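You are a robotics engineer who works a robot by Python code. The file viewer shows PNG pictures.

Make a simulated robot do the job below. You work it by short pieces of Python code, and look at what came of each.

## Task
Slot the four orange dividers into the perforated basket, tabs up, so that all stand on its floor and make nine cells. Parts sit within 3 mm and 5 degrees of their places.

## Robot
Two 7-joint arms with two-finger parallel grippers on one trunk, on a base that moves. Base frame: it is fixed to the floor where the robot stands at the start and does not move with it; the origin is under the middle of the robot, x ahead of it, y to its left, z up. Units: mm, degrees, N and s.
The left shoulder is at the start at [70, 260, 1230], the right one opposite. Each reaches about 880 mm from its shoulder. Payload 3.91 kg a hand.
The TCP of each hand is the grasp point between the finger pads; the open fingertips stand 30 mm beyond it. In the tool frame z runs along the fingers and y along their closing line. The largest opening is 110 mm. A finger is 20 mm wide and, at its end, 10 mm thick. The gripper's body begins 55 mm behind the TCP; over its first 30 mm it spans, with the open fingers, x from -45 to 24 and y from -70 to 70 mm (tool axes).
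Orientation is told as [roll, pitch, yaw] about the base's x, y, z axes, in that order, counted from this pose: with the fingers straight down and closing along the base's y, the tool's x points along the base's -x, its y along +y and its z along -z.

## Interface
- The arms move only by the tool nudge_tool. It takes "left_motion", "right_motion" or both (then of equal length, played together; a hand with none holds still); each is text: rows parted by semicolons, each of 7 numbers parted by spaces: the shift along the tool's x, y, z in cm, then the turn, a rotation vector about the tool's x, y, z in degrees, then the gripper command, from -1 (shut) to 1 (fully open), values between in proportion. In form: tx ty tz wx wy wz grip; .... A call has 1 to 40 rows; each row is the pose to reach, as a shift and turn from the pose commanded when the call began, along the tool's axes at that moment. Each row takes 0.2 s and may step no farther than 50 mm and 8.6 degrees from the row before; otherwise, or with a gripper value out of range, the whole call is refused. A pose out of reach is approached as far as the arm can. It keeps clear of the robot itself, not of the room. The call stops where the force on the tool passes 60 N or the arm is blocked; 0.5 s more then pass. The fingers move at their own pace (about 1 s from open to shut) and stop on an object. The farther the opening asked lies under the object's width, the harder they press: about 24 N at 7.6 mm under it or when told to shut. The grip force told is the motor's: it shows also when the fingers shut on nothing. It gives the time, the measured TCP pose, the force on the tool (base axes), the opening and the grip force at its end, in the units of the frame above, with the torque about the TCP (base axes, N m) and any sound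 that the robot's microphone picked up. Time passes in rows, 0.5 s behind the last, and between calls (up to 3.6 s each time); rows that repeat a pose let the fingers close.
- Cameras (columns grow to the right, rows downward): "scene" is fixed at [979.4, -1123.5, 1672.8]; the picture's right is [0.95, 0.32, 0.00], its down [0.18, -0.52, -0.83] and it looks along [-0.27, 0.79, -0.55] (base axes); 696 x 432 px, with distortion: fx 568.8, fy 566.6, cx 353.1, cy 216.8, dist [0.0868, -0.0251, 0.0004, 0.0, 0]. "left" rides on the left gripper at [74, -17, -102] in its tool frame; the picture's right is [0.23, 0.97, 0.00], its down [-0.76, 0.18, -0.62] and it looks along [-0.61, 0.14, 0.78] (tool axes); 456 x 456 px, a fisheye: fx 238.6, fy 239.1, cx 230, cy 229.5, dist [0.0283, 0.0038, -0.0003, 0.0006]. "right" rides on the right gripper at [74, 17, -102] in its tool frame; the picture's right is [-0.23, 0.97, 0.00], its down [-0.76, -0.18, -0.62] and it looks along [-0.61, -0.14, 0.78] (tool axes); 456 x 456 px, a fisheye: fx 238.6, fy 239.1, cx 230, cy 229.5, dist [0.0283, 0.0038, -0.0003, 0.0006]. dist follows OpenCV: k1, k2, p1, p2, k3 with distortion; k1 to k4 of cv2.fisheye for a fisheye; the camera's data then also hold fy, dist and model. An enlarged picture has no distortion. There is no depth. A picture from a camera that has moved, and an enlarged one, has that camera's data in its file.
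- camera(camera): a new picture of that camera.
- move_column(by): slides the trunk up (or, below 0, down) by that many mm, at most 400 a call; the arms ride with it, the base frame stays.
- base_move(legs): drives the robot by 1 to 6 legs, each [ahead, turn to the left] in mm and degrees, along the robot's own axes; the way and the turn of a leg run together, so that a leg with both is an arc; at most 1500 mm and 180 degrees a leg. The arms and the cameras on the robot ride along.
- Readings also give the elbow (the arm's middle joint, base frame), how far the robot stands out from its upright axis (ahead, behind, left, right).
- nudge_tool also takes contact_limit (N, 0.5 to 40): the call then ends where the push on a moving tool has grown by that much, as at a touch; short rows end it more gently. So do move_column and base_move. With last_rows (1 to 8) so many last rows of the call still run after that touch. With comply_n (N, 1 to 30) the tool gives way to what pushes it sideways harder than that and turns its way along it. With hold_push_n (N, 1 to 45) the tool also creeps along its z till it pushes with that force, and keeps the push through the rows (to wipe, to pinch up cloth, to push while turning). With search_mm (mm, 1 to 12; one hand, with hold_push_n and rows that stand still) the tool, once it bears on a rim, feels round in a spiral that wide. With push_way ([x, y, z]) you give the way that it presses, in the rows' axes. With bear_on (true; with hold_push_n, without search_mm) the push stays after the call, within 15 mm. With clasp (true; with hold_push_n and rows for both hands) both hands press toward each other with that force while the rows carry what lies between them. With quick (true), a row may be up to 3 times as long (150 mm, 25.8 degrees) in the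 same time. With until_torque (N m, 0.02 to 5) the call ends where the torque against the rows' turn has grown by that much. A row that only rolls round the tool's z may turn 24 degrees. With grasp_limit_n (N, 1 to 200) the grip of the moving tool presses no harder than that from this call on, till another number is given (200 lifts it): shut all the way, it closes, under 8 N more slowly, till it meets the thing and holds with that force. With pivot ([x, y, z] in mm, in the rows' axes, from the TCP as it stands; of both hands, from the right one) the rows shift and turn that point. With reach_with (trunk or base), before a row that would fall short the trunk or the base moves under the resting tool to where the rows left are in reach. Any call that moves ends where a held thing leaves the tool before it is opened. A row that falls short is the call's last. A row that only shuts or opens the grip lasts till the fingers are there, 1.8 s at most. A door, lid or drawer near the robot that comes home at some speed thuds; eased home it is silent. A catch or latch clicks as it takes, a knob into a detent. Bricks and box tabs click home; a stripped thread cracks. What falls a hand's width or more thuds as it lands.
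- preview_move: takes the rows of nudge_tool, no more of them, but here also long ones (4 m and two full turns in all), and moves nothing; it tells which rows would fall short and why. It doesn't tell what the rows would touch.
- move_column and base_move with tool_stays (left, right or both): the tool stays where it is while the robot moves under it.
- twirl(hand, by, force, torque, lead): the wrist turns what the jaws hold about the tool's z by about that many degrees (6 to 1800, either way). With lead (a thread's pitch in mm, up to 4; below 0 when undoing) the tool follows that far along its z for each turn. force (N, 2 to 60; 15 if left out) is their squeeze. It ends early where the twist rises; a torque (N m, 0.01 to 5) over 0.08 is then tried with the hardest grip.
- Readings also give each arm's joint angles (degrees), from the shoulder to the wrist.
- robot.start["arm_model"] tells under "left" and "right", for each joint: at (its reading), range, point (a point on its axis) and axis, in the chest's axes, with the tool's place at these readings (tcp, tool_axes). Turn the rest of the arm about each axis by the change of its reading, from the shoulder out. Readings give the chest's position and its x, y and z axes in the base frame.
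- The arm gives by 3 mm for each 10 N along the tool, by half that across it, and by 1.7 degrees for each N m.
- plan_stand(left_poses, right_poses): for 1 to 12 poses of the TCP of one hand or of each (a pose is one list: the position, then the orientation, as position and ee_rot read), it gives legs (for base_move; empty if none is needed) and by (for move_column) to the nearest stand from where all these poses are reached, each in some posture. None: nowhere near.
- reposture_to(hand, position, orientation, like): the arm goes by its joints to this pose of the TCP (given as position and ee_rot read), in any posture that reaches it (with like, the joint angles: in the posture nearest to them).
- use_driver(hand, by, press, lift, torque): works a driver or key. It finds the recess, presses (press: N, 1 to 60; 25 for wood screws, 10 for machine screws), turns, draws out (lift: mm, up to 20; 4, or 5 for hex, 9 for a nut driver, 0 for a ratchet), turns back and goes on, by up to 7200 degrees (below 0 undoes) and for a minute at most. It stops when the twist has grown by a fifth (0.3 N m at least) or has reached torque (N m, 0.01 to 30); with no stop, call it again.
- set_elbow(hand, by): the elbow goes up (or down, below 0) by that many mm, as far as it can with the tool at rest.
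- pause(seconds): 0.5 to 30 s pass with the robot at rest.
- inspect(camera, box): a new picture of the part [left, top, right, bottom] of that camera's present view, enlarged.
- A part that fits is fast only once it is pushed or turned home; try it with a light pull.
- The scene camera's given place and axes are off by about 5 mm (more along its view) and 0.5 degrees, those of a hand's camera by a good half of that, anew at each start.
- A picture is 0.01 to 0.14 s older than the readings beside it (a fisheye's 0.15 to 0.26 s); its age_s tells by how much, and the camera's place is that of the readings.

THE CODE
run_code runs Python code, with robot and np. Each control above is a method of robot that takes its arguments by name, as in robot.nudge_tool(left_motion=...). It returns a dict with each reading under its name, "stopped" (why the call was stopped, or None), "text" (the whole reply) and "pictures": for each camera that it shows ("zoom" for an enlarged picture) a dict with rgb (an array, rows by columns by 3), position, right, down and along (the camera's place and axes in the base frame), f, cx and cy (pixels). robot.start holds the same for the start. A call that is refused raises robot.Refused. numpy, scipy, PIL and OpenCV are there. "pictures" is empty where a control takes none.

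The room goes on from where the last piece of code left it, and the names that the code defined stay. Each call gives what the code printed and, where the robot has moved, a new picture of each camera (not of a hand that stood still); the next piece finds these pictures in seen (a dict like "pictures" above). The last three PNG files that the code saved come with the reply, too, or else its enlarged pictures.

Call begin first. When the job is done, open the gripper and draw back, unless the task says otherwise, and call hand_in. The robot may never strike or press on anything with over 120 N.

Request:
begin()

```text
The code runs in /workdir/runs/start0.
time: 0.0
left_position: [356.5, 152.0, 1153.9]
left_ee_rot: [0.0, 0.0, 0.1]
left_wrist_force: [0.0, 0.1, 0.1]
left_moment: [0.0, -0.01, 0.0]
left_finger_gap: 110.0
left_grasp_force: 0.0
left_joint angles: [137.8, 24.3, -107.0, 135.4, -60.4, 32.8, -156.6]
left_elbow: [318.8, 389.2, 1488.4]
right_position: [389.0, -238.7, 1103.9]
right_ee_rot: [0.1, -0.1, -0.1]
right_wrist_force: [0.6, 0.6, 0.4]
right_moment: [0.04, -0.03, 0.03]
right_finger_gap: 109.9
right_grasp_force: 0.0
right_joint angles: [118.0, 39.2, -94.3, 136.0, -83.6, 24.6, -172.5]
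right_elbow: [346.0, -476.2, 1374.8]
trunk travel left (down, up): [-740.0, 200.0]
robot x, y, heading: [-0.6, -2.4, 0.1]
stands out: [434.0, 284.0, 462.0, 542.0]
chest position: [-0.1, -0.2, 1229.1]
chest axes: [[1.0, 0.0, -0.0002], [0.0, 1.0, 0.0], [0.0002, 0.0, 1.0]]
at 0 s; pictures: scene, right, left
```

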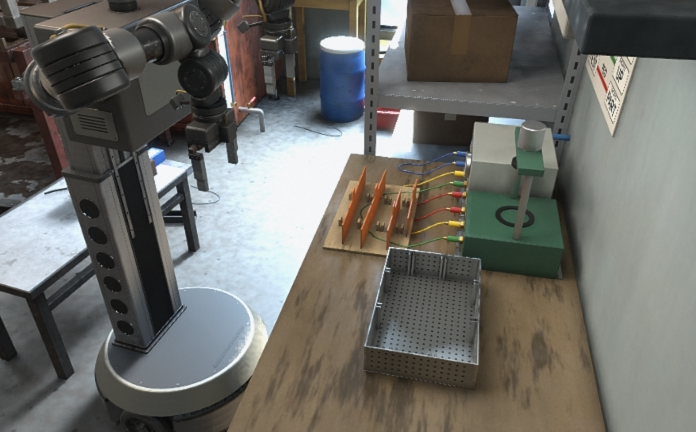

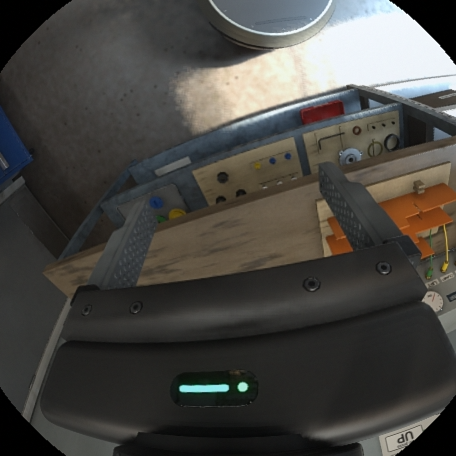

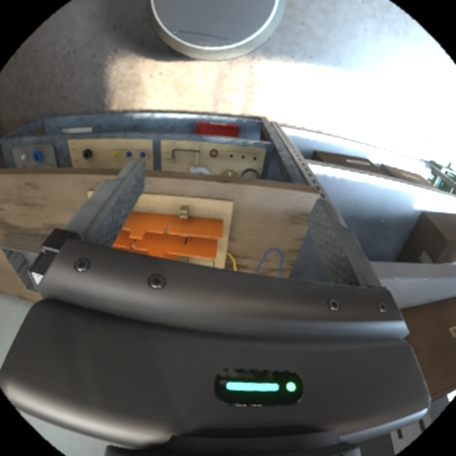

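```python
from PIL import Image
print(robot.start.keys())
for k,v in robot.start['pictures'].items():
    print(k,{a:b for a,b in v.items() if a!='rgb'})
r=robot.inspect(camera='scene',box=[315,150,445,270]); Image.fromarray(r['pictures']['zoom']['rgb']).save('a.png'); print(r['text'])
r=robot.inspect(camera='scene',box=[345,235,505,400]); Image.fromarray(r['pictures']['zoom']['rgb']).save('b.png')
print({a:b for a,b in r['pictures']['zoom'].items() if a!='rgb'})
print(robot.start['arm_model'])
```

```text
dict_keys(['stopped', 'text', 'time', 'left_position', 'left_ee_rot', 'left_wrist_force', 'left_moment', 'left_finger_gap', 'left_grasp_force', 'left_joint angles', 'left_elbow', 'right_position', 'right_ee_rot', 'right_wrist_force', 'right_moment', 'right_finger_gap', 'right_grasp_force', 'right_joint angles', 'right_elbow', 'trunk travel left (down, up)', 'robot x, y, heading', 'stands out', 'chest position', 'chest axes', 'pictures', 'arm_model'])
scene {'position': array([  979.4, -1123.5,  1672.8]), 'right': array([0.946 , 0.3241, 0.    ]), 'down': array([ 0.1796, -0.5243, -0.8324]), 'along': array([-0.2698,  0.7875, -0.5542]), 'f': 568.8, 'cx': 353.1, 'cy': 216.8, 'fy': 566.6, 'dist': array([ 0.0868, -0.0251,  0.0004,  0.    ,  0.    ]), 'model': 'radial', 'age_s': 0.065}
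right {'position': array([ 315.1, -219.7, 1204.6]), 'right': array([0.2309, 0.9729, 0.0013]), 'down': array([ 0.7588, -0.1809,  0.6258]), 'along': array([ 0.6091, -0.1436, -0.78  ]), 'f': 238.6, 'cx': 230.0, 'cy': 229.5, 'fy': 239.1, 'dist': array([ 0.0283,  0.0038, -0.0003,  0.0006]), 'model': 'fisheye', 'age_s': 0.218}
left {'position': array([ 283.5,  134.8, 1256.5]), 'right': array([-2.289e-01,  9.735e-01,  5.000e-04]), 'down': array([0.7622, 0.1789, 0.6221]), 'along': array([ 0.6054,  0.1428, -0.783 ]), 'f': 238.6, 'cx': 230.0, 'cy': 229.5, 'fy': 239.1, 'dist': array([ 0.0283,  0.0038, -0.0003,  0.0006]), 'model': 'fisheye', 'age_s': 0.213}
3.61 times; it has an f, cx and cy of its own
{'position': array([  979.4, -1123.5,  1672.8]), 'right': array([0.946 , 0.3241, 0.    ]), 'down': array([ 0.1796, -0.5243, -0.8324]), 'along': array([-0.2698,  0.7875, -0.5542]), 'f': 1504.4, 'cx': 159.0, 'cy': -48.1, 'age_s': 0.065}
{'left': {'at': [137.82, 24.26, -106.97, 135.43, -60.42, 32.79, -156.58], 'range': [[-66.0, 170.0], [-23.0, 147.0], [-147.0, 147.0], [2.0, 144.0], [-84.0, 84.0], [-115.0, 115.0], [-172.0, 172.0]], 'point': [[69.8, 187.8, 0.1], [69.8, 260.2, 0.1], [139.3, 306.9, 76.8], [316.3, 388.7, 258.7], [317.2, 168.4, 179.3], [355.8, 151.7, 114.2], [355.8, 151.7, 59.2]], 'axis': [[0.0, -1.0, 0.0], [-0.7412, 0.0, 0.6713], [-0.612, -0.4109, -0.6757], [0.6284, 0.2661, -0.731], [-0.7716, 0.3329, -0.5421], [0.3963, 0.9181, -0.0003], [-0.0004, 0.0006, 1.0]], 'slides': [False, False, False, False, False, False, False], 'tcp': [355.9, 151.6, -75.8], 'tool_axes': [[-1.0, -0.0013, -0.0004], [-0.0013, 1.0, -0.0006], [0.0004, -0.0006, -1.0]]}, 'right': {'at': [117.96, 39.23, -94.25, 135.97, -83.65, 24.58, -172.46], 'range': [[-66.0, 170.0], [-23.0, 147.0], [-147.0, 147.0], [2.0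, 144.0], [-84.0, 84.0], [-115.0, 115.0], [-172.0, 172.0]], 'point': [[69.8, -187.7, 0.1], [69.8, -260.1, 0.1], [147.5, -331.9, 41.3], [347.0, -475.4, 144.7], [356.3, -241.7, 134.2], [388.4, -237.7, 63.7], [388.6, -237.7, 8.7]], 'axis': [[0.0, -1.0, 0.0], [0.469, 0.0, -0.8832], [0.6841, -0.6324, 0.3633], [-0.4262, 0.0575, 0.9028], [0.901, 0.1159, 0.418], [-0.1273, 0.9919, -0.0007], [0.0024, -0.0004, -1.0]], 'slides': [False, False, False, False, False, False, False], 'tcp': [388.9, -237.7, -126.3], 'tool_axes': [[-1.0, 0.004, -0.0024], [0.004, 1.0, -0.0004], [0.0024, -0.0004, -1.0]]}}
at 0 s; pictures: a.png, b.png
```

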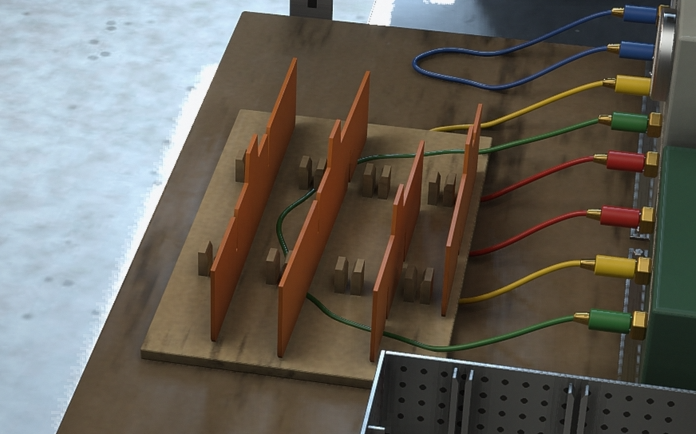

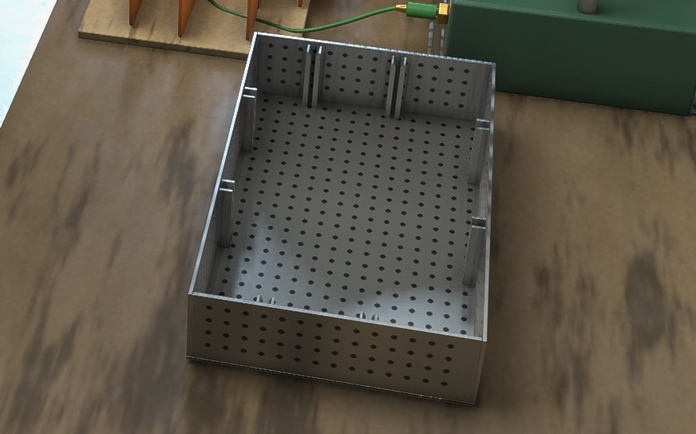

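```python
r=robot.inspect(camera='scene',box=[330,160,400,225]); Image.fromarray(r['pictures']['zoom']['rgb']).save('a.png'); print(r['text'])
r=robot.inspect(camera='scene',box=[330,195,430,260]); Image.fromarray(r['pictures']['zoom']['rgb']).save('b.png')
r=robot.inspect(camera='left',box=[100,185,260,285]); Image.fromarray(r['pictures']['zoom']['rgb']).save('c.png')
```

```text
6.66 times; it has an f, cx and cy of its own
at 0 s; pictures: a.png, b.png, c.png
```

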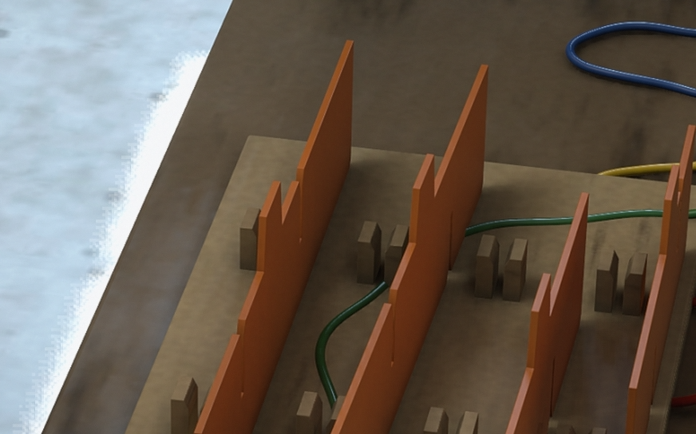

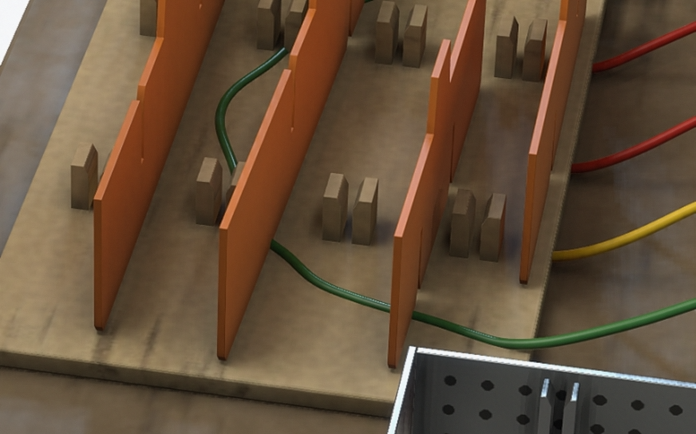

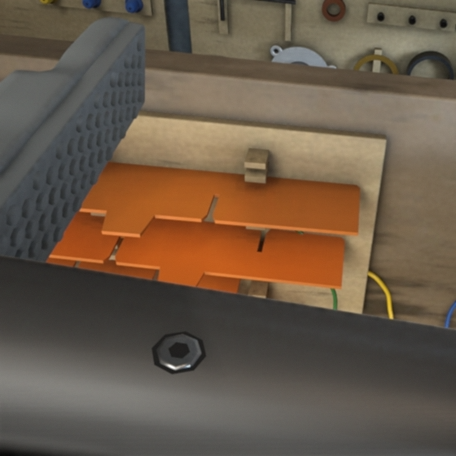

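```python
import cv2
from scipy.spatial.transform import Rotation as Rot
np.set_printoptions(precision=1,suppress=True,linewidth=150)
def ray(c,uv):
    uv=np.array(uv,float).reshape(1,1,2)
    K=np.array([[c['f'],0,c['cx']],[0,c.get('fy',c['f']),c['cy']],[0,0,1]])
    m=c.get('model')
    if m=='fisheye': n=cv2.fisheye.undistortPoints(uv,K,np.array(c['dist'],float))[0,0]
    elif m=='radial': n=cv2.undistortPoints(uv,K,np.array(c['dist'],float))[0,0]
    else: n=np.array([(uv[0,0,0]-c['cx'])/c['f'],(uv[0,0,1]-c['cy'])/c['f']])
    d=n[0]*np.array(c['right'])+n[1]*np.array(c['down'])+np.array(c['along'])
    return np.array(c['position'],float),d/np.linalg.norm(d)
def proj(c,P):
    P=np.atleast_2d(np.array(P,float))-c['position']
    q=np.stack([P@c['right'],P@c['down'],P@c['along']],1)
    m=c.get('model'); fy=c.get('fy',c['f'])
    if m=='fisheye':
        r=np.hypot(q[:,0],q[:,1]); th=np.arctan2(r,q[:,2]); k=c['dist']
        td=th*(1+k[0]*th**2+k[1]*th**4+k[2]*th**6+k[3]*th**8); n=q[:,:2]*(td/np.maximum(r,1e-9))[:,None]
    else:
        n=q[:,:2]/q[:,2:]
        if m=='radial':
            k=c['dist']; r2=(n**2).sum(1); x,y=n[:,0],n[:,1]; s=1+k[0]*r2+k[1]*r2**2+k[4]*r2**3
            n=np.stack([x*s+2*k[2]*x*y+k[3]*(r2+2*x*x),y*s+k[2]*(r2+2*y*y)+2*k[3]*x*y],1)
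    return np.stack([n[:,0]*c['f']+c['cx'],n[:,1]*fy+c['cy']],1)
def tri(*obs):
    A=np.zeros((3,3));b=np.zeros(3);rs=[ray(c,uv) for c,uv in obs]
    for o,d in rs:
        M=np.eye(3)-np.outer(d,d);A+=M;b+=M@o
    p=np.linalg.solve(A,b)
    return p,[round(float(np.linalg.norm(np.cross(p-o,d))),1) for o,d in rs]
def onz(c,uv,z):
    o,d=ray(c,uv); return o+d*(z-o[2])/d[2]
def zoom(cam,box,fn=None):
    z=robot.inspect(camera=cam,box=[int(b) for b in box])['pictures']['zoom']
    if fn: Image.fromarray(z['rgb']).save(fn)
    return z
za=zoom('scene',[330,160,400,225]); zb=zoom('scene',[330,195,430,260]); zc=zoom('left',[100,185,260,285])
print(tri((za,(250,137)),(zc,(385,139))))
print(tri((za,(350,42)),(zc,(359,232))))
print(tri((za,(485,66)),(zc,(342,285))))
zk=zoom('scene',[345,235,505,400])
zr=zoom('scene',[315,150,445,270])
```

```text
(array([518.1, 196.8, 865.3]), [0.5, 0.5])
(array([564.1, 188.7, 922.6]), [1.4, 1.4])
(array([621.6, 188.1, 921.2]), [2.3, 2.3])
at 0 s; pictures: 009_zoom.png, 010_zoom.png, 011_zoom.png
```

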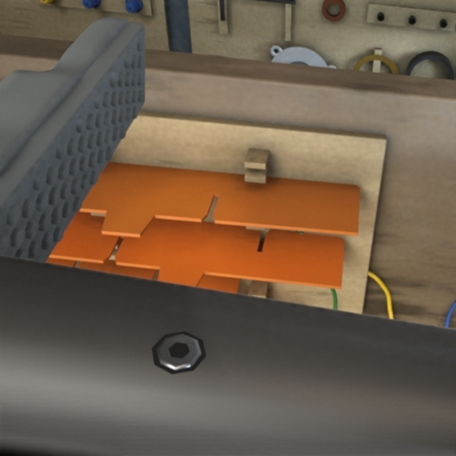

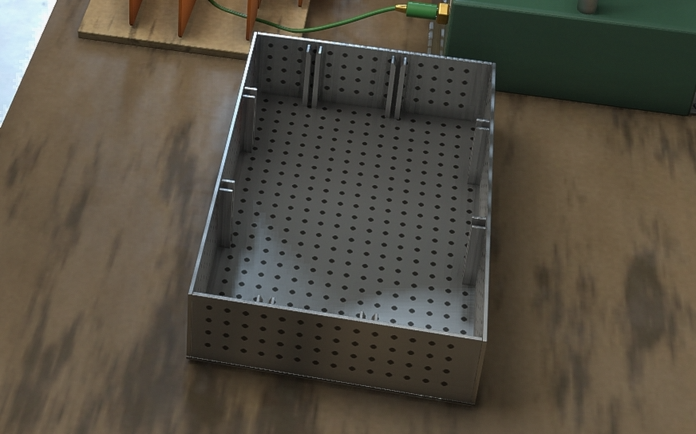

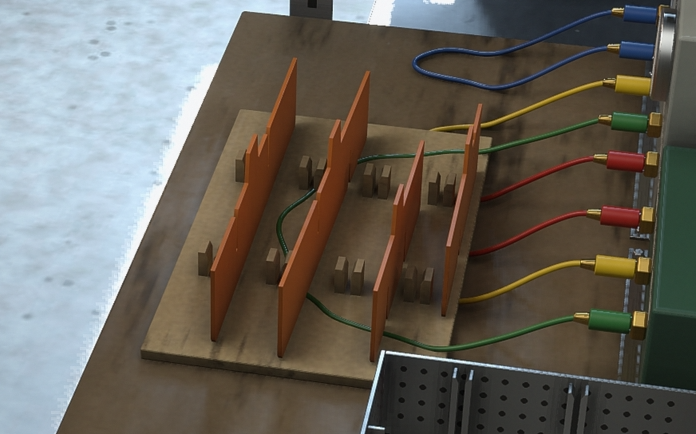

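```python
for n,uv in dict(b1=(141,351),b2=(240,111),b3=(492,139),d1n=(213,341),d2n=(280,356),d3n=(373,360),d4n=(445,315),p1=(204,275),p2=(272,283),p3=(349,293),p4=(417,302),p1f=(240,181),p2f=(312,188),p3f=(376,196),p4f=(441,205)).items(): print(n,onz(zr,uv,865))
for n,uv in dict(d1n=(212,268),d1f=(295,59),d2n=(281,287),d2f=(367,72),d3n=(376,291),d3f=(422,141),d4n=(449,246),d4f=(480,105)).items(): print(n,onz(zr,uv,922))
for n,uv in dict(a=(187,358),b=(476,403)).items(): print(n,onz(zk,uv,855))
for z in (915,925,935):
  print(z,[onz(zk,uv,z) for uv in [(189,294),(486,340),(495,63),(254,33)]])
```

```text
b1 [ 559.7 -121.9  865. ]
b2 [517.9 196.6 865. ]
b3 [715.  218.7 865. ]
d1n [600.7 -96.2 865. ]
d2n [647.8 -97.5 865. ]
d3n [706.7 -81.9 865. ]
d4n [738.6 -17.8 865. ]
p1 [568.7 -25.8 865. ]
p2 [616.4 -19.7 865. ]
p3 [670. -14. 865.]
p4 [716.8  -9.2 865. ]
p1f [551.9  98.5 865. ]
p2f [605.5 106.6 865. ]
p3f [653.3 111.3 865. ]
p4f [701.5 114.8 865. ]
d1n [599.9 -94.  922. ]
d1f [564.1 191.6 922. ]
d2n [ 648.9 -100.   922. ]
d2f [621.7 189.8 922. ]
d3n [707.5 -84.6 922. ]
d3f [687.1 105.2 922. ]
d4n [738.7 -19.4 922. ]
d4f [714.  168.7 922. ]
a [ 765.5 -438.9  855. ]
b [ 962.5 -412.8  855. ]
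915 [array([ 765.3, -435.8,  915. ]), array([ 961.8, -411.3,  915. ]), array([ 923.7, -112.8,  915. ]), array([ 725.9, -137.2,  915. ])]
925 [array([ 768.1, -444.8,  925. ]), array([ 962. , -420.7,  925. ]), array([ 924.4, -126.1,  925. ]), array([ 729.3, -150.2,  925. ])]
935 [array([ 770.9, -453.9,  935. ]), array([ 962.3, -430.1,  935. ]), array([ 925.2, -139.4,  935. ]), array([ 732.6, -163.2,  935. ])]
at 0 s; pictures: none, as the robot has not moved
```

```python
S=robot.start['pictures']['scene']
for uv in [(352,153),(228,432),(245,385),(300,270),(605,432),(575,280),(370,155)]: print(uv,onz(S,uv,855))
for n,uv in dict(g1=(463,268),g2=(560,279),gr=(560,200)).items(): print(n,onz(S,uv,855))
R0=np.diag([-1.,1,-1])
def Rof(rpy): return Rot.from_euler('xyz',rpy,degrees=True).as_matrix()@R0
def rpyof(R): return Rot.from_matrix(R@R0.T).as_euler('xyz',degrees=True)
st={'r':robot.start}
G={'left':1.0,'right':1.0}
def upd(r):
    st['r']={**st['r'],**r}; return r
def pose(h): return np.array(st['r'][h+'_position'],float),Rof(st['r'][h+'_ee_rot'])
def gap2g(w): return float(np.clip(w/55-1,-1,1))
def rows_to(h,pos,rpy=None,g=None,step=30,astep=6,hold=0):
    p,R=pose(h); Rt=R if rpy is None else (rpy if np.shape(rpy)==(3,3) else Rof(rpy))
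    g=G[h] if g is None else g
    d=R.T@(np.array(pos,float)-p); w=Rot.from_matrix(R.T@Rt).as_rotvec(degrees=True)
    n=int(max(1,np.ceil(np.linalg.norm(d)/step),np.ceil(np.linalg.norm(w)/astep)))
    rows=[np.r_[d*(i+1)/n/10,w*(i+1)/n,g] for i in range(n)]
    return rows+[rows[-1]]*hold
def txt(rows): return '; '.join(' '.join('%.4f'%v for v in r) for r in rows)
def show(r,h):
    print(h,'pos',r[h+'_position'],'rot',r[h+'_ee_rot'],'F',r[h+'_wrist_force'],'M',r[h+'_moment'],'gap',r[h+'_finger_gap'],'gf',r[h+'_grasp_force'],'stop',r['stopped'])
def go(h,pos,rpy=None,g=None,step=30,astep=6,hold=0,quiet=False,**kw):
    rows=rows_to(h,pos,rpy,g,step,astep,hold)
    if g is not None: G[h]=g
    r=upd(robot.nudge_tool(**{h+'_motion':txt(rows)},**kw))
    if not quiet: show(r,h)
    return r
def prev(h,pos,rpy=None):
    print(robot.preview_move(**{h+'_motion':txt(rows_to(h,pos,rpy,step=45,astep=8))})['text'])
prev('left',[620,60,1080],[0,0,0])
print(robot.plan_stand(right_poses=[[845,-275,940,0,0,7],[845,-275,940,0,0,97],[845,-275,1060,0,0,97],[650,50,940,0,0,97],[720,70,1060,0,0,97]])['text'])
print(robot.plan_stand(right_poses=[[845,-275,940,0,0,7],[845,-275,940,0,0,-83],[845,-275,1060,0,0,-83],[650,50,940,0,0,-83],[720,70,1060,0,0,-83]])['text'])
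```

```text
(352, 153) [461.2 378.5 855. ]
(228, 432) [ 594.3 -630.9  855. ]
(245, 385) [ 575.  -537.3  855. ]
(300, 270) [ 538.1 -207.5  855. ]
(605, 432) [1173.9 -428.   855. ]
(575, 280) [1124.   -41.2  855. ]
(370, 155) [518.4 383.8 855. ]
g1 [886.4 -80.1 855. ]
g2 [1093.3  -48.5  855. ]
gr [1080.3  296.   855. ]
left hand would fall short: row 6, 7 (row 6: joint 3, 7 at its end (1 is at the shoulder); short by 22.0 mm and 0.0 degrees; another posture of the arm reaches the last pose; with reach_with the robot looks for a place from which the rows are in reach)
legs: [[225.0, 0.0]]
by: 0.0
legs: [[225.0, 0.0]]
by: 0.0
at 0 s; pictures: scene
```

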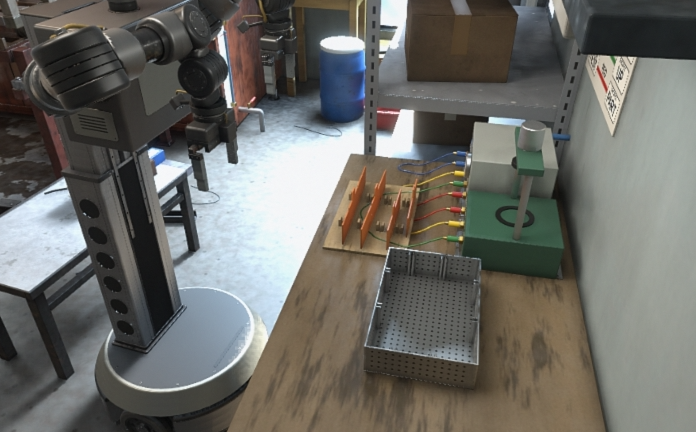

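```python
L=robot.start['pictures']['left']; Rr=robot.start['pictures']['right']
# vertical post: intersect horizontal bearings
def bearing(c,uv):
    o,d=ray(c,uv); return o[:2],d[:2]/np.linalg.norm(d[:2])
def inter(a,b):
    t=np.linalg.solve(np.c_[a[1],-b[1]],b[0]-a[0]); return a[0]+t[0]*a[1]
for us in [(370,140),(373,20)]:
  for ul in [(300,170),(345,245),(365,280)]:
    print(inter(bearing(S,us),bearing(L,ul)))
z=zoom('left',[230,90,456,316],'a.png')
z=zoom('scene',[300,0,620,200],'b.png')
```

```text
[511.6 402.9]
[509.1 411.2]
[507.4 416.5]
[513.  404.6]
[510.5 412.9]
[508.9 418.3]
at 0 s; pictures: a.png, b.png
```

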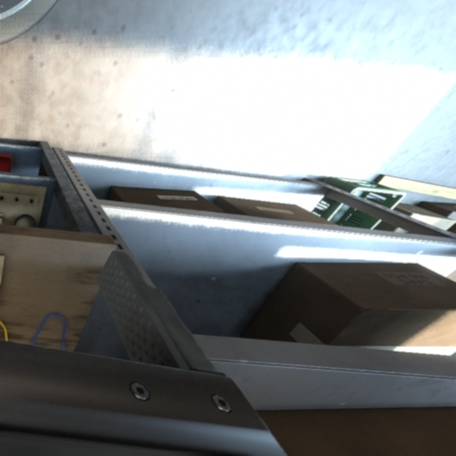

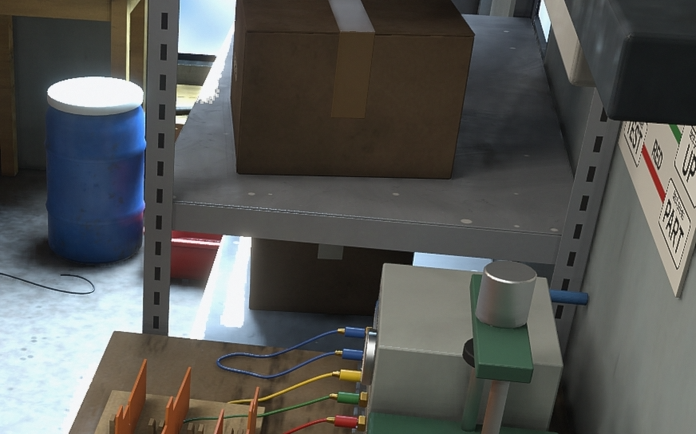

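```python
r=upd(robot.base_move(legs=[[0,-38],[235,0],[0,38]])); print(r['text'])
```

```text
time: 5.5
left_position: [541.8, 0.8, 1154.0]
left_ee_rot: [0.0, 0.0, -0.7]
left_wrist_force: [-0.5, -1.4, 0.5]
left_moment: [0.01, -0.01, 0.03]
left_finger_gap: 110.0
left_grasp_force: 0.1
left_joint angles: [137.7, 24.3, -106.8, 135.5, -60.5, 32.7, -156.5]
left_elbow: [503.7, 240.2, 1489.4]
right_position: [569.5, -389.3, 1102.9]
right_ee_rot: [0.0, -0.1, -0.9]
right_wrist_force: [-0.1, -0.4, -1.4]
right_moment: [0.04, 0.01, -0.03]
right_finger_gap: 109.9
right_grasp_force: 0.2
right_joint angles: [117.9, 39.3, -94.1, 136.1, -83.7, 24.6, -172.4]
right_elbow: [528.1, -623.4, 1374.4]
trunk travel left (down, up): [-740.0, 200.0]
robot x, y, heading: [185.2, -147.3, -0.8]
stands out: [434.0, 284.0, 461.0, 544.0]
chest position: [184.7, -147.0, 1230.5]
chest axes: [[0.9999, -0.0117, -0.0001], [0.0117, 0.9999, 0.0009], [0.0001, -0.0009, 1.0]]
at 5 s; pictures: scene, right, left
```

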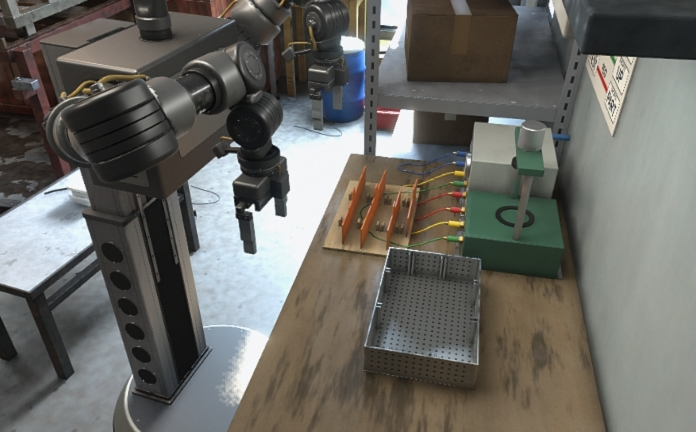

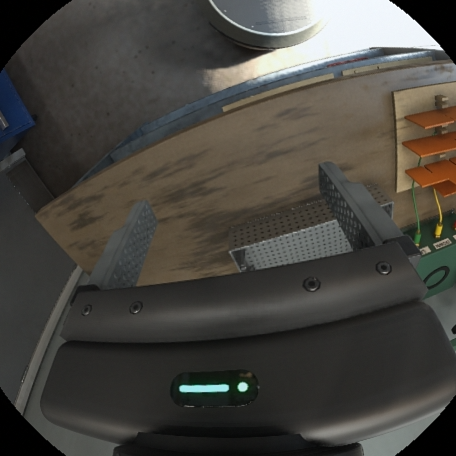

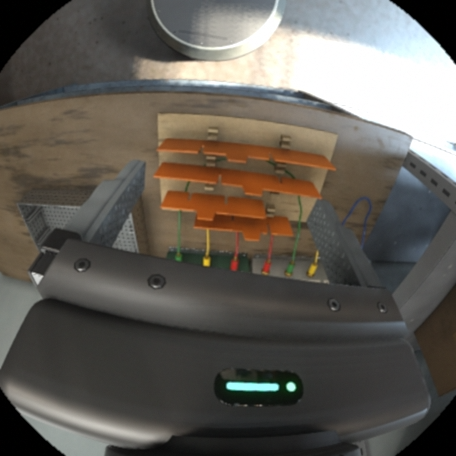

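```python
L1=seen['left']; R1=seen['right']
zl1=zoom('left',[145,95,345,295],'a.png')
zl2=zoom('left',[150,130,250,230],'b.png')
zl3=zoom('left',[230,140,340,250],'c.png')
```

```text
at 5 s; pictures: a.png, b.png, c.png
```

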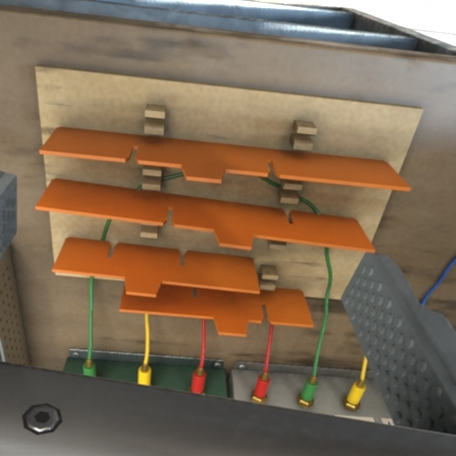

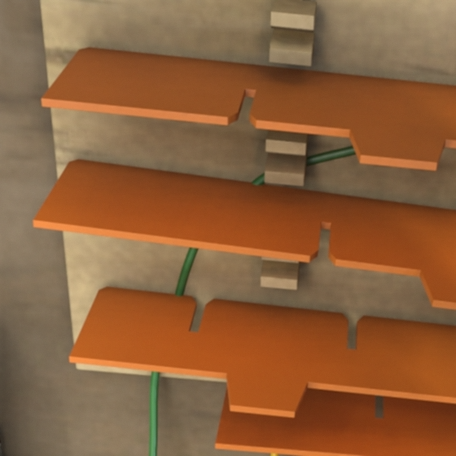

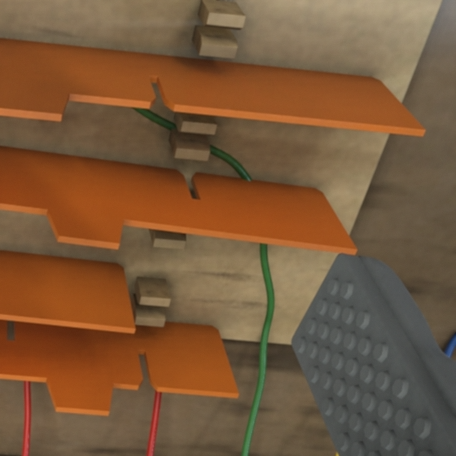

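```python
prev('left',[740,50,1080],[0,0,7])
prev('left',[740,50,1080],[0,0,-10])
prev('left',[740,50,1120],[0,0,20])
```

```text
left hand would fall short: row 4, 5 (row 4: joint 3, 7 at its end (1 is at the shoulder); short by 31.0 mm and 1.0 degrees; another posture of the arm reaches the last pose; with reach_with the robot looks for a place from which the rows are in reach)
left hand would fall short: row 2, 3, 4, 5 (row 2: joint 3, 7 at its end (1 is at the shoulder); short by 5.0 mm and 0.0 degrees; another posture of the arm reaches the last pose; with reach_with the robot looks for a place from which the rows are in reach)
every row is in reach
at 5 s; pictures: scene
```

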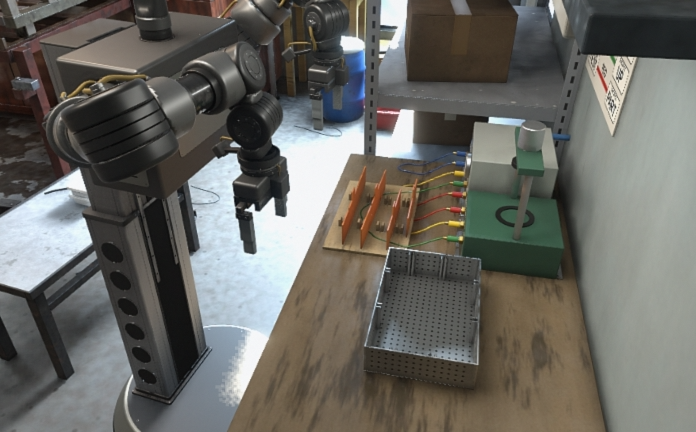

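```python
prev('left',[720,60,1090],[0,0,25])
r=go('left',[720,60,1090],[0,0,25]); print(r['left_elbow'],r['left_joint angles'])
```

```text
every row is in reach
left pos [720.6, 62.2, 1088.4] rot [0.2, 0.2, 25.3] F [0.2, 0.0, -0.6] M [0.01, 0.01, -0.02] gap 110.0 gf 0.1 stop None
[565.2, 237.9, 1416.0] [124.1, 23.8, -122.8, 101.0, -66.9, 27.3, -170.4]
at 7 s; pictures: scene, left
```

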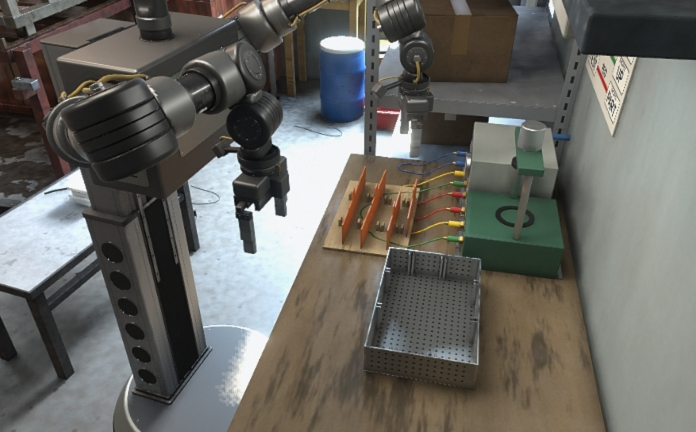

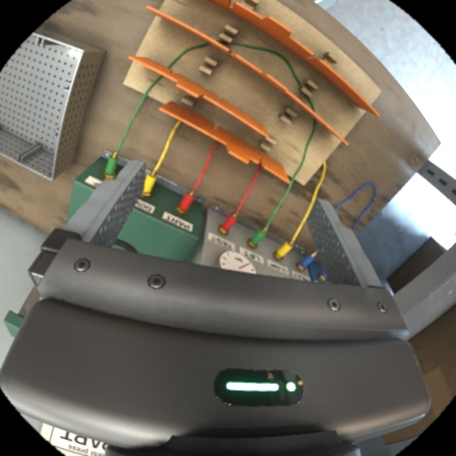

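```python
L2=seen['left']
zm1=zoom('left',[110,0,390,280],'a.png')
zm2=zoom('left',[120,0,260,140],'b.png')
zm3=zoom('left',[230,50,380,200],'c.png')
```

```text
at 7 s; pictures: a.png, b.png, c.png
```

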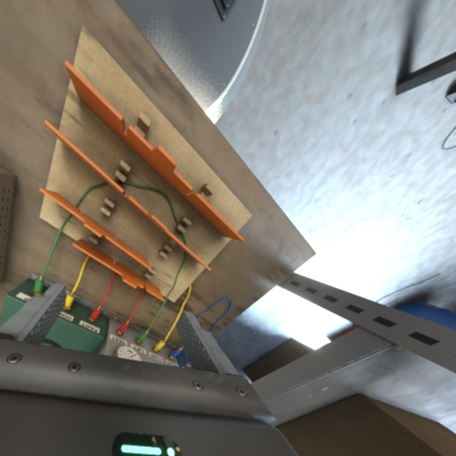

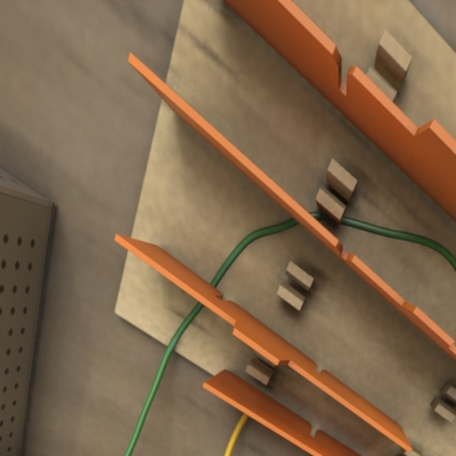

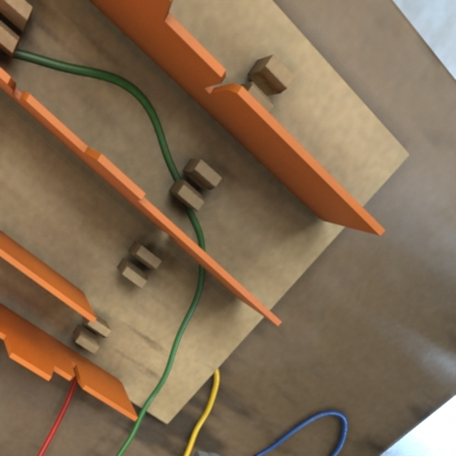

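```python
T={'1-top':[(zl2,(43,103)),(zb,(98,200))],'1-bot':[(zl2,(82,48)),(zb,(99,329))],
'2-top':[(zl2,(35,223)),(zb,(224,227)),(zm2,(131,57))],'2-bot':[(zl2,(70,160)),(zb,(221,358))],
'3-top':[(zl2,(71,358)),(zb,(398,236)),(zm2,(117,238))],'3-bot':[(zl2,(103,288)),(zb,(393,366))],
'4-top':[(zl2,(217,445)),(zb,(534,152)),(zm2,(206,386))],'4-bot':[(zb,(524,282)),(zm2,(226,370))],
'1+top':[(zl3,(424,132)),(za,(350,42)),(zm3,(383,233))],'1+bot':[(zl3,(378,77)),(zm3,(324,220))],
'2+top':[(zl3,(356,251)),(za,(485,66)),(zm3,(280,322))],
'3+top':[(zl3,(134,330)),(za,(585,194)),(zm3,(93,318))],
'4+top':[(zl3,(238,396)),(zr,(480,105)),(zm3,(135,418))],
'post2a':[(zm2,(342,174)),(zb,(208,165))],'post3a':[(zm2,(300,274)),(zb,(335,180))],'post3b':[(zm2,(290,298)),(zb,(368,183))],
'board':[(zm3,(408,153)),(za,(250,137))]}
for k,v in T.items(): print(k,*tri(*v))
```

```text
1-top [603.4 -96.4 922.6] [2.1, 2.1]
1-bot [602.6 -95.9 865.8] [1.7, 1.7]
2-top [651.8 -97.7 921.1] [0.6, 3.7, 4.2]
2-bot [648.8 -98.5 865.9] [1.1, 1.1]
3-top [709.2 -82.6 920.8] [1.3, 2.7, 3.8]
3-bot [706.8 -82.1 864.6] [0.4, 0.4]
4-top [740.1 -19.4 922.4] [1.9, 1.6, 3.1]
4-bot [740.3 -19.6 866.7] [2.3, 2.3]
1+top [572.9 179.1 927.4] [1.4, 5.0, 6.1]
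1+bot [574.9 188.8 853. ] [0.6, 0.6]
2+top [628.9 177.3 927.9] [2.1, 3.2, 4.9]
3+top [691.1  97.5 925.8] [2.2, 1.9, 3.6]
4+top [717.4 158.9 926.9] [2.2, 1.6, 3.4]
post2a [619.3 -13.7 886.4] [4.7, 4.7]
post3a [665.9  -7.8 887.1] [3.8, 3.8]
post3b [678.2  -6.3 887.6] [3.9, 3.9]
board [528.1 187.1 870.3] [6.2, 6.2]
at 7 s; pictures: none, as the robot has not moved
```

```python
p,e=tri((Rr,(350,86)),(L,(265,117))); print(p,e)
print(onz(Rr,(131,165),p[2]), onz(Rr,(240,118),p[2]), onz(L,(150,112),p[2]))
print(onz(Rr,(45,268),855),onz(Rr,(250,197),855),onz(R1,(37,213),855),onz(R1,(250,110),855))
print(robot.plan_stand(left_poses=[[880,-270,935,0,0,97],[880,-270,1080,0,0,97],[857,-325,935,0,0,187],[845,-225,1060,0,0,187],[590,45,935,0,0,97],[725,110,935,0,0,97],[590,45,1080,0,0,97]])['text'])
```

```text
[502.6 379.7 -48.1] [3.6, 3.6]
[ 684.6 -905.6  -48.1] [ 590.3 -230.5  -48.1] [ 597.4 -238.5  -48.1]
[ 602.  -815.2  855. ] [ 527.  -234.5  855. ] [ 620.1 -839.1  855. ] [ 565.1 -357.   855. ]
legs: [[0.0, -76.0], [309.2, 0.0], [0.0, 76.0]]
by: 0.0
at 7 s; pictures: scene
```

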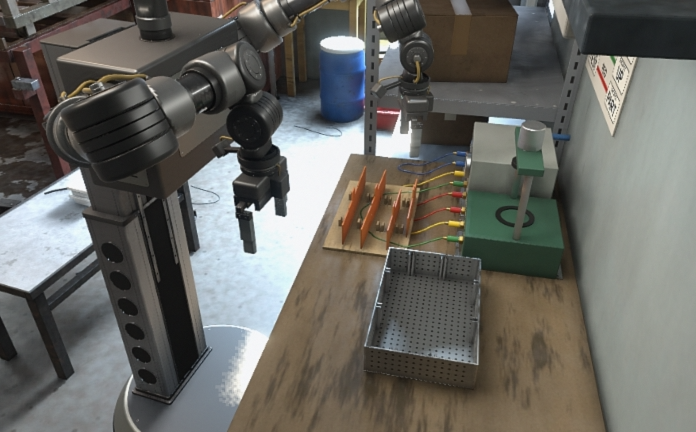

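```python
r=go('left',[560,20,1150],[0,0,25]); print(r['left_elbow'],r['left_joint angles'])
z1=zoom('right',[0,20,260,280],'a.png')
z2=zoom('right',[0,130,200,330],'b.png')
```

```text
left pos [559.5, 19.6, 1150.5] rot [-0.2, -0.4, 24.8] F [-0.5, -0.2, 0.6] M [0.03, 0.03, -0.02] gap 110.0 gf 0.1 stop None
[508.8, 256.4, 1479.7] [136.5, 27.0, -107.9, 134.0, -63.7, 32.0, -136.5]
at 9 s; pictures: scene, left, a.png, b.png
```

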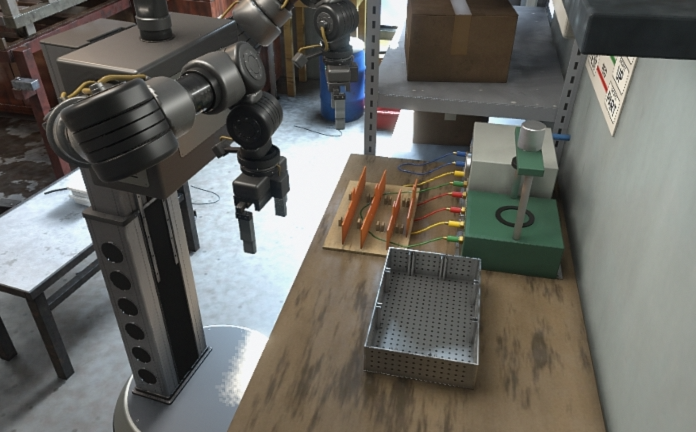

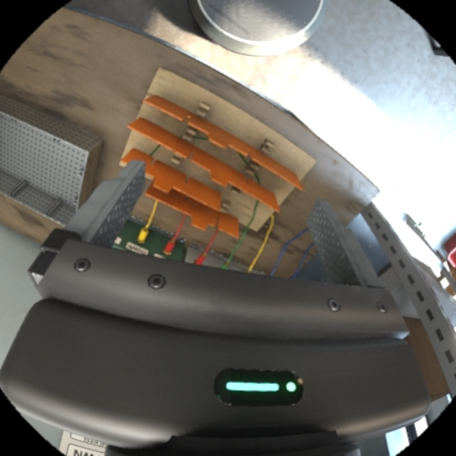

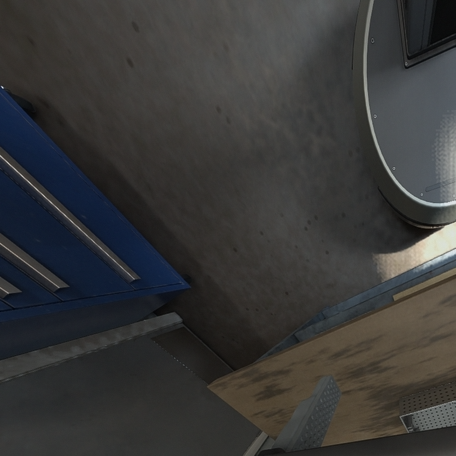

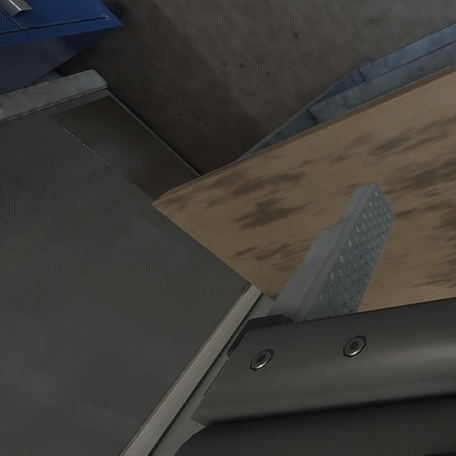

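```python
for n,(z,uv) in dict(blue1=(z1,(190,287)),blue2=(z1,(2,87)),grey=(z1,(180,318)),grey2=(z1,(230,372))).items(): print(n,onz(z,uv,0),onz(z,uv,100))
for uv in [(0,108),(95,75)]: o,d=ray(z2,uv); print(o,d*100)
print(tri((R1,(35,123)),(Rr,(33,158))))
```

```text
blue1 [  368.7 -1540.2     0. ] [  379.3 -1443.1   100. ]
blue2 [ -281.5 -1619.9     0. ] [ -217.  -1516.2   100. ]
grey [  485.3 -1751.5     0. ] [  486.2 -1636.9   100. ]
grey2 [  876.4 -1755.8     0. ] [  844.9 -1640.8   100. ]
[ 496.4 -369.3 1205.7] [ -1.2 -83.5 -55. ]
[ 496.4 -369.3 1205.7] [ -1.6 -75.6 -65.5]
(array([  376.7, -1419.2,   115.5]), [0.8, 0.8])
at 9 s; pictures: none, as the robot has not moved
```

```python
r=upd(robot.base_move(legs=[[0,-78.2],[298,0],[0,79]])); print(r['text'])
```

```text
time: 18.1
left_position: [612.2, -286.6, 1149.6]
left_ee_rot: [-0.1, -0.3, 24.0]
left_wrist_force: [-0.3, 0.1, 0.2]
left_moment: [-0.01, 0.0, 0.04]
left_finger_gap: 110.0
left_grasp_force: 0.1
left_joint angles: [136.4, 27.0, -107.9, 133.9, -63.8, 32.0, -136.6]
left_elbow: [565.9, -50.9, 1475.8]
right_position: [619.0, -695.9, 1103.4]
right_ee_rot: [0.1, -0.1, -1.7]
right_wrist_force: [0.4, 0.4, -1.0]
right_moment: [-0.01, 0.0, -0.04]
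right_finger_gap: 109.9
right_grasp_force: 0.1
right_joint angles: [118.0, 39.3, -94.0, 136.0, -83.8, 24.8, -172.5]
right_elbow: [569.6, -931.4, 1375.5]
trunk travel left (down, up): [-739.0, 201.0]
robot x, y, heading: [235.4, -448.8, -1.6]
stands out: [434.0, 284.0, 477.0, 543.0]
chest position: [235.8, -448.2, 1230.1]
chest axes: [[0.9997, -0.0248, -0.0002], [0.0248, 0.9997, 0.0004], [0.0002, -0.0004, 1.0]]
at 18 s; pictures: scene, right, left
```

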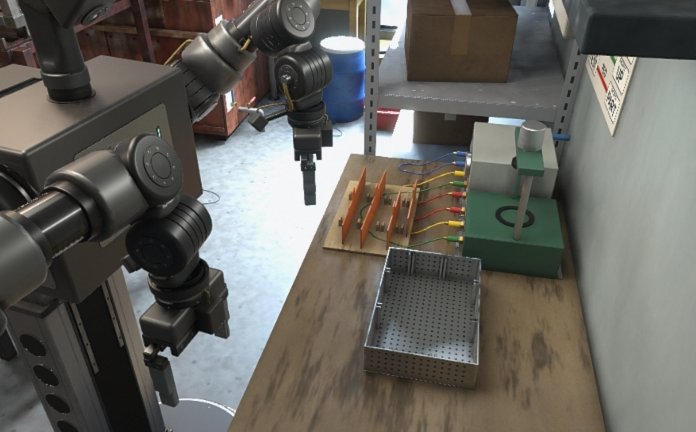

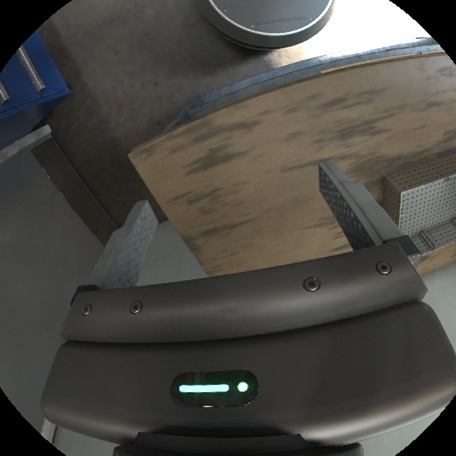

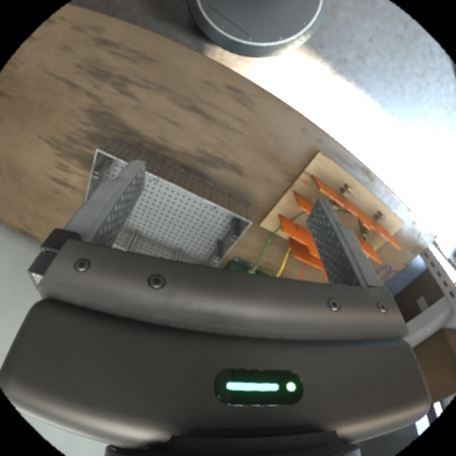

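```python
import time
prev('left',[845,-275,1070],[0,0,97])
t=time.time()
r=go('left',[845,-275,1070],[0,0,97]); print(r['left_elbow'],r['left_joint angles'],time.time()-t)
t=time.time()
r=robot.camera(camera='left'); print(r.keys(), time.time()-t)
```

```text
every row is in reach
left pos [847.2, -275.0, 1069.8] rot [0.2, 0.4, 97.0] F [0.0, -0.2, -0.8] M [0.02, 0.02, -0.02] gap 110.0 gf 0.0 stop None
[654.2, -122.8, 1378.1] [116.3, 15.2, -121.8, 78.7, -70.8, 29.8, -109.9] 1.9317212104797363
dict_keys(['stopped', 'text', 'taken', 'pictures']) 1.3579294681549072
at 21 s; pictures: scene, left
```

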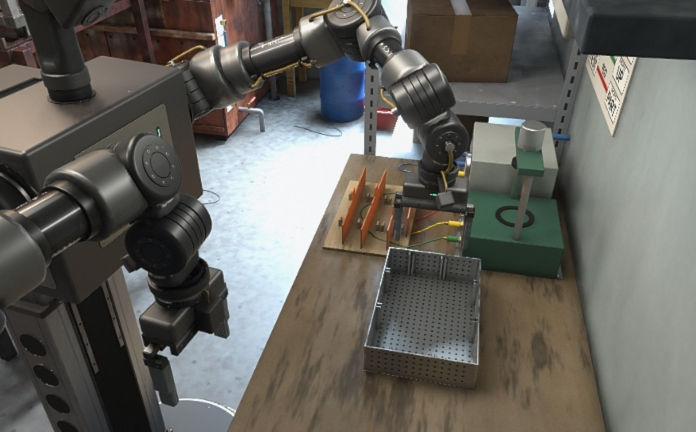

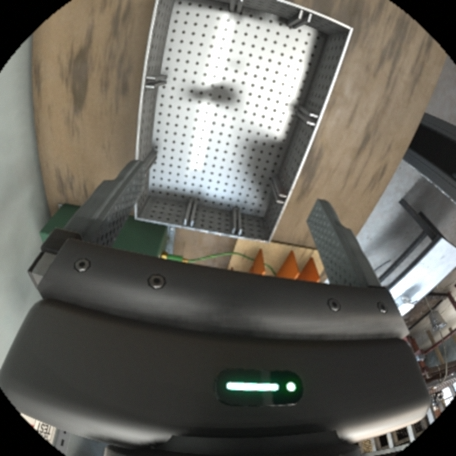

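```python
views={}
def snap(name,h='left'):
    c=robot.camera(camera=h)['pictures'][h]; views[name]={'h':h,'main':c,'z':[],'pose':pose(h)}; return c
def zat(name,P,half=35,fn=None):
    v=views[name]; u=proj(v['main'],P)[0]
    x0=int(np.clip(u[0]-half,0,456-2*half)); y0=int(np.clip(u[1]-half,0,456-2*half))
    z=zoom(v['h'],[x0,y0,x0+2*half,y0+2*half],fn); v['z'].append(z); return z
def zbox(name,box,fn=None):
    v=views[name]; z=zoom(v['h'],box,fn); v['z'].append(z); return z
def sheet(ims,fn,cols=2):
    ims=[i['rgb'] if isinstance(i,dict) else i for i in ims]
    h=max(i.shape[0] for i in ims); w=max(i.shape[1] for i in ims); rows=(len(ims)+cols-1)//cols
    o=np.zeros((rows*h,cols*w,3),np.uint8)
    for k,i in enumerate(ims): o[(k//cols)*h:(k//cols)*h+i.shape[0],(k%cols)*w:(k%cols)*w+i.shape[1]]=i
    Image.fromarray(o).save(fn)
snap('b1')
a=zbox('b1',[130,20,350,240],'a.png')
zs=[zbox('b1',b) for b in ([175,170,255,250],[220,0,320,70],[120,50,190,120],[265,85,335,155])]
sheet(zs,'b.png')
print([{k:v for k,v in z.items() if k!='rgb'} for z in zs[:2]], [z['rgb'].shape for z in zs])
```

```text
[{'position': array([ 873.4, -344.4, 1173.5]), 'right': array([-0.9, -0.3,  0. ]), 'down': array([-0.3,  0.7,  0.6]), 'along': array([-0.2,  0.6, -0.8]), 'f': 1317.5, 'cx': 314.5, 'cy': 340.0, 'age_s': 0.208}, {'position': array([ 873.4, -344.4, 1173.5]), 'right': array([-0.9, -0.3,  0. ]), 'down': array([-0.3,  0.7,  0.6]), 'along': array([-0.2,  0.6, -0.8]), 'f': 678.6, 'cx': 54.9, 'cy': 981.3, 'age_s': 0.208}] [(456, 456, 3), (456, 456, 3), (456, 456, 3), (456, 456, 3)]
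at 21 s; pictures: a.png, b.png
```

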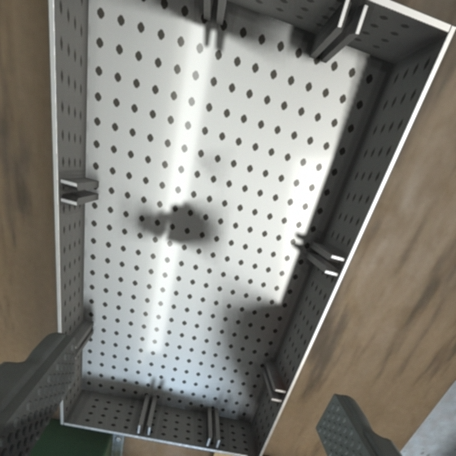

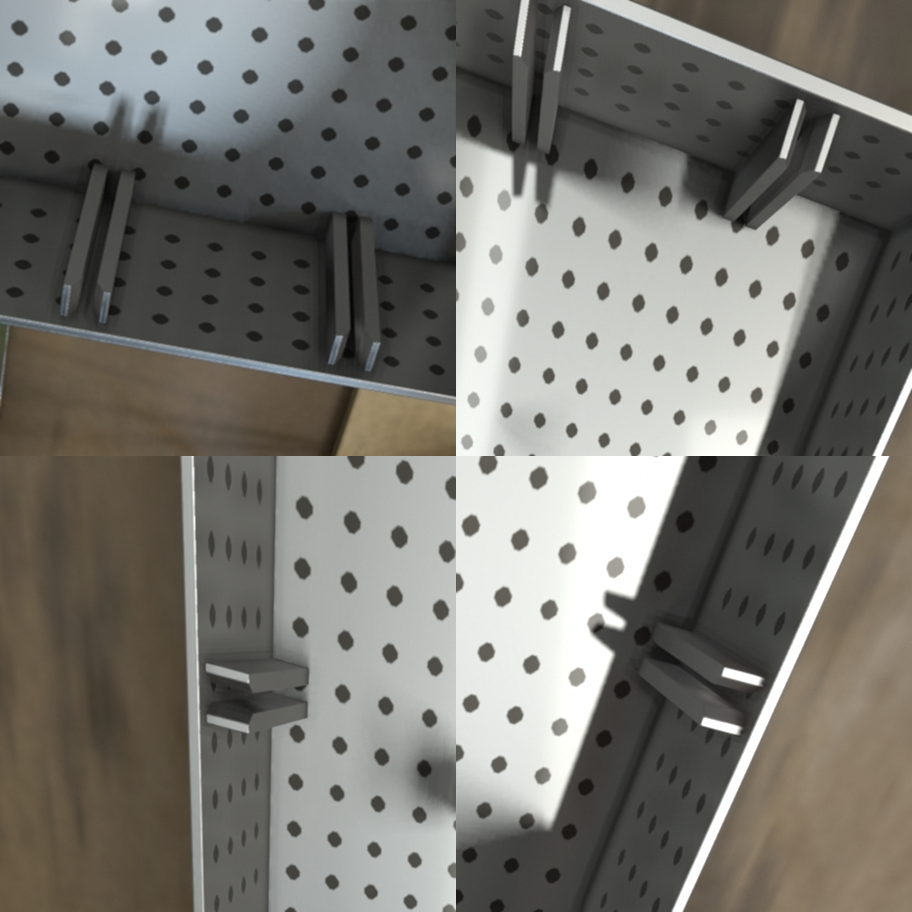

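```python
np.set_printoptions(precision=2,suppress=True,linewidth=150)
def settle(h): 
    upd(robot.pause(seconds=0.6))
def survey(name,P,rpy,h='left'):
    r=go(h,P,rpy); settle(h); snap(name,h)
    print(name,r[h+'_elbow'],r[h+'_joint angles'])
    v=views[name]
    return v
ctr=np.array([845,-275,858.]); ex=np.array([np.cos(np.radians(7.2)),np.sin(np.radians(7.2)),0]); ey=np.array([-ex[1],ex[0],0])
def floorzooms(name):
    c=views[name]['main']
    for sy in (-75,75):
        P=ctr+sy*ey; u=proj(c,P)[0]
        if 10<u[0]<446 and 5<u[1]<260: zat(name,P,65)
floorzooms('b1')
for name,P,rpy in [('b2',[830,-320,1040],[0,0,60]),('b3',[800,-260,1050],[0,0,140]),('b4',[780,-270,1030],[0,0,187]),('b5',[830,-300,1060],[0,0,235]),('b6',[840,-290,1040],[0,0,277])]:
    prev('left',P,rpy)
    survey(name,P,rpy); floorzooms(name)
sheet([views[k]['main'] for k in ['b1','b2','b3','b4','b5','b6']],'a.png',3)
```

```text
every row is in reach
left pos [827.8, -320.6, 1041.9] rot [-0.1, -0.4, 59.9] F [0.0, -0.2, 0.1] M [0.0, -0.01, -0.02] gap 110.0 gf 0.0 stop None
b2 [659.2, -154.0, 1375.4] [116.0, 10.7, -124.4, 84.3, -63.5, 27.9, -136.1]
every row is in reach
left pos [800.5, -259.2, 1050.3] rot [-0.1, -0.3, 140.3] F [0.0, -0.2, 0.5] M [-0.04, 0.0, 0.02] gap 110.0 gf 0.0 stop None
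b3 [650.3, -82.3, 1370.2] [115.0, 22.2, -117.3, 93.7, -71.5, 22.0, -58.8]
every row is in reach
left pos [780.8, -270.5, 1028.4] rot [0.0, 0.1, -172.9] F [-1.4, -0.2, -0.4] M [-0.02, -0.01, -0.02] gap 110.0 gf 0.0 stop None
b4 [653.6, -73.8, 1351.4] [111.8, 23.4, -114.1, 99.2, -71.9, 17.3, -7.1]
every row is in reach
left pos [829.0, -298.9, 1060.0] rot [-0.1, -0.4, -124.9] F [1.2, -0.5, -0.4] M [0.0, -0.04, 0.04] gap 110.0 gf 0.0 stop None
b5 [661.3, -129.9, 1369.3] [114.2, 14.9, -117.2, 82.8, -72.4, 26.0, 32.9]
every row is in reach
left pos [840.8, -290.5, 1041.5] rot [0.2, 0.3, -83.0] F [0.1, 0.9, -0.1] M [-0.01, -0.01, 0.03] gap 110.0 gf 0.1 stop None
b6 [662.1, -127.6, 1359.6] [112.7, 14.8, -119.3, 80.9, -70.5, 24.9, 73.2]
at 36 s; pictures: scene, left, a.png
```

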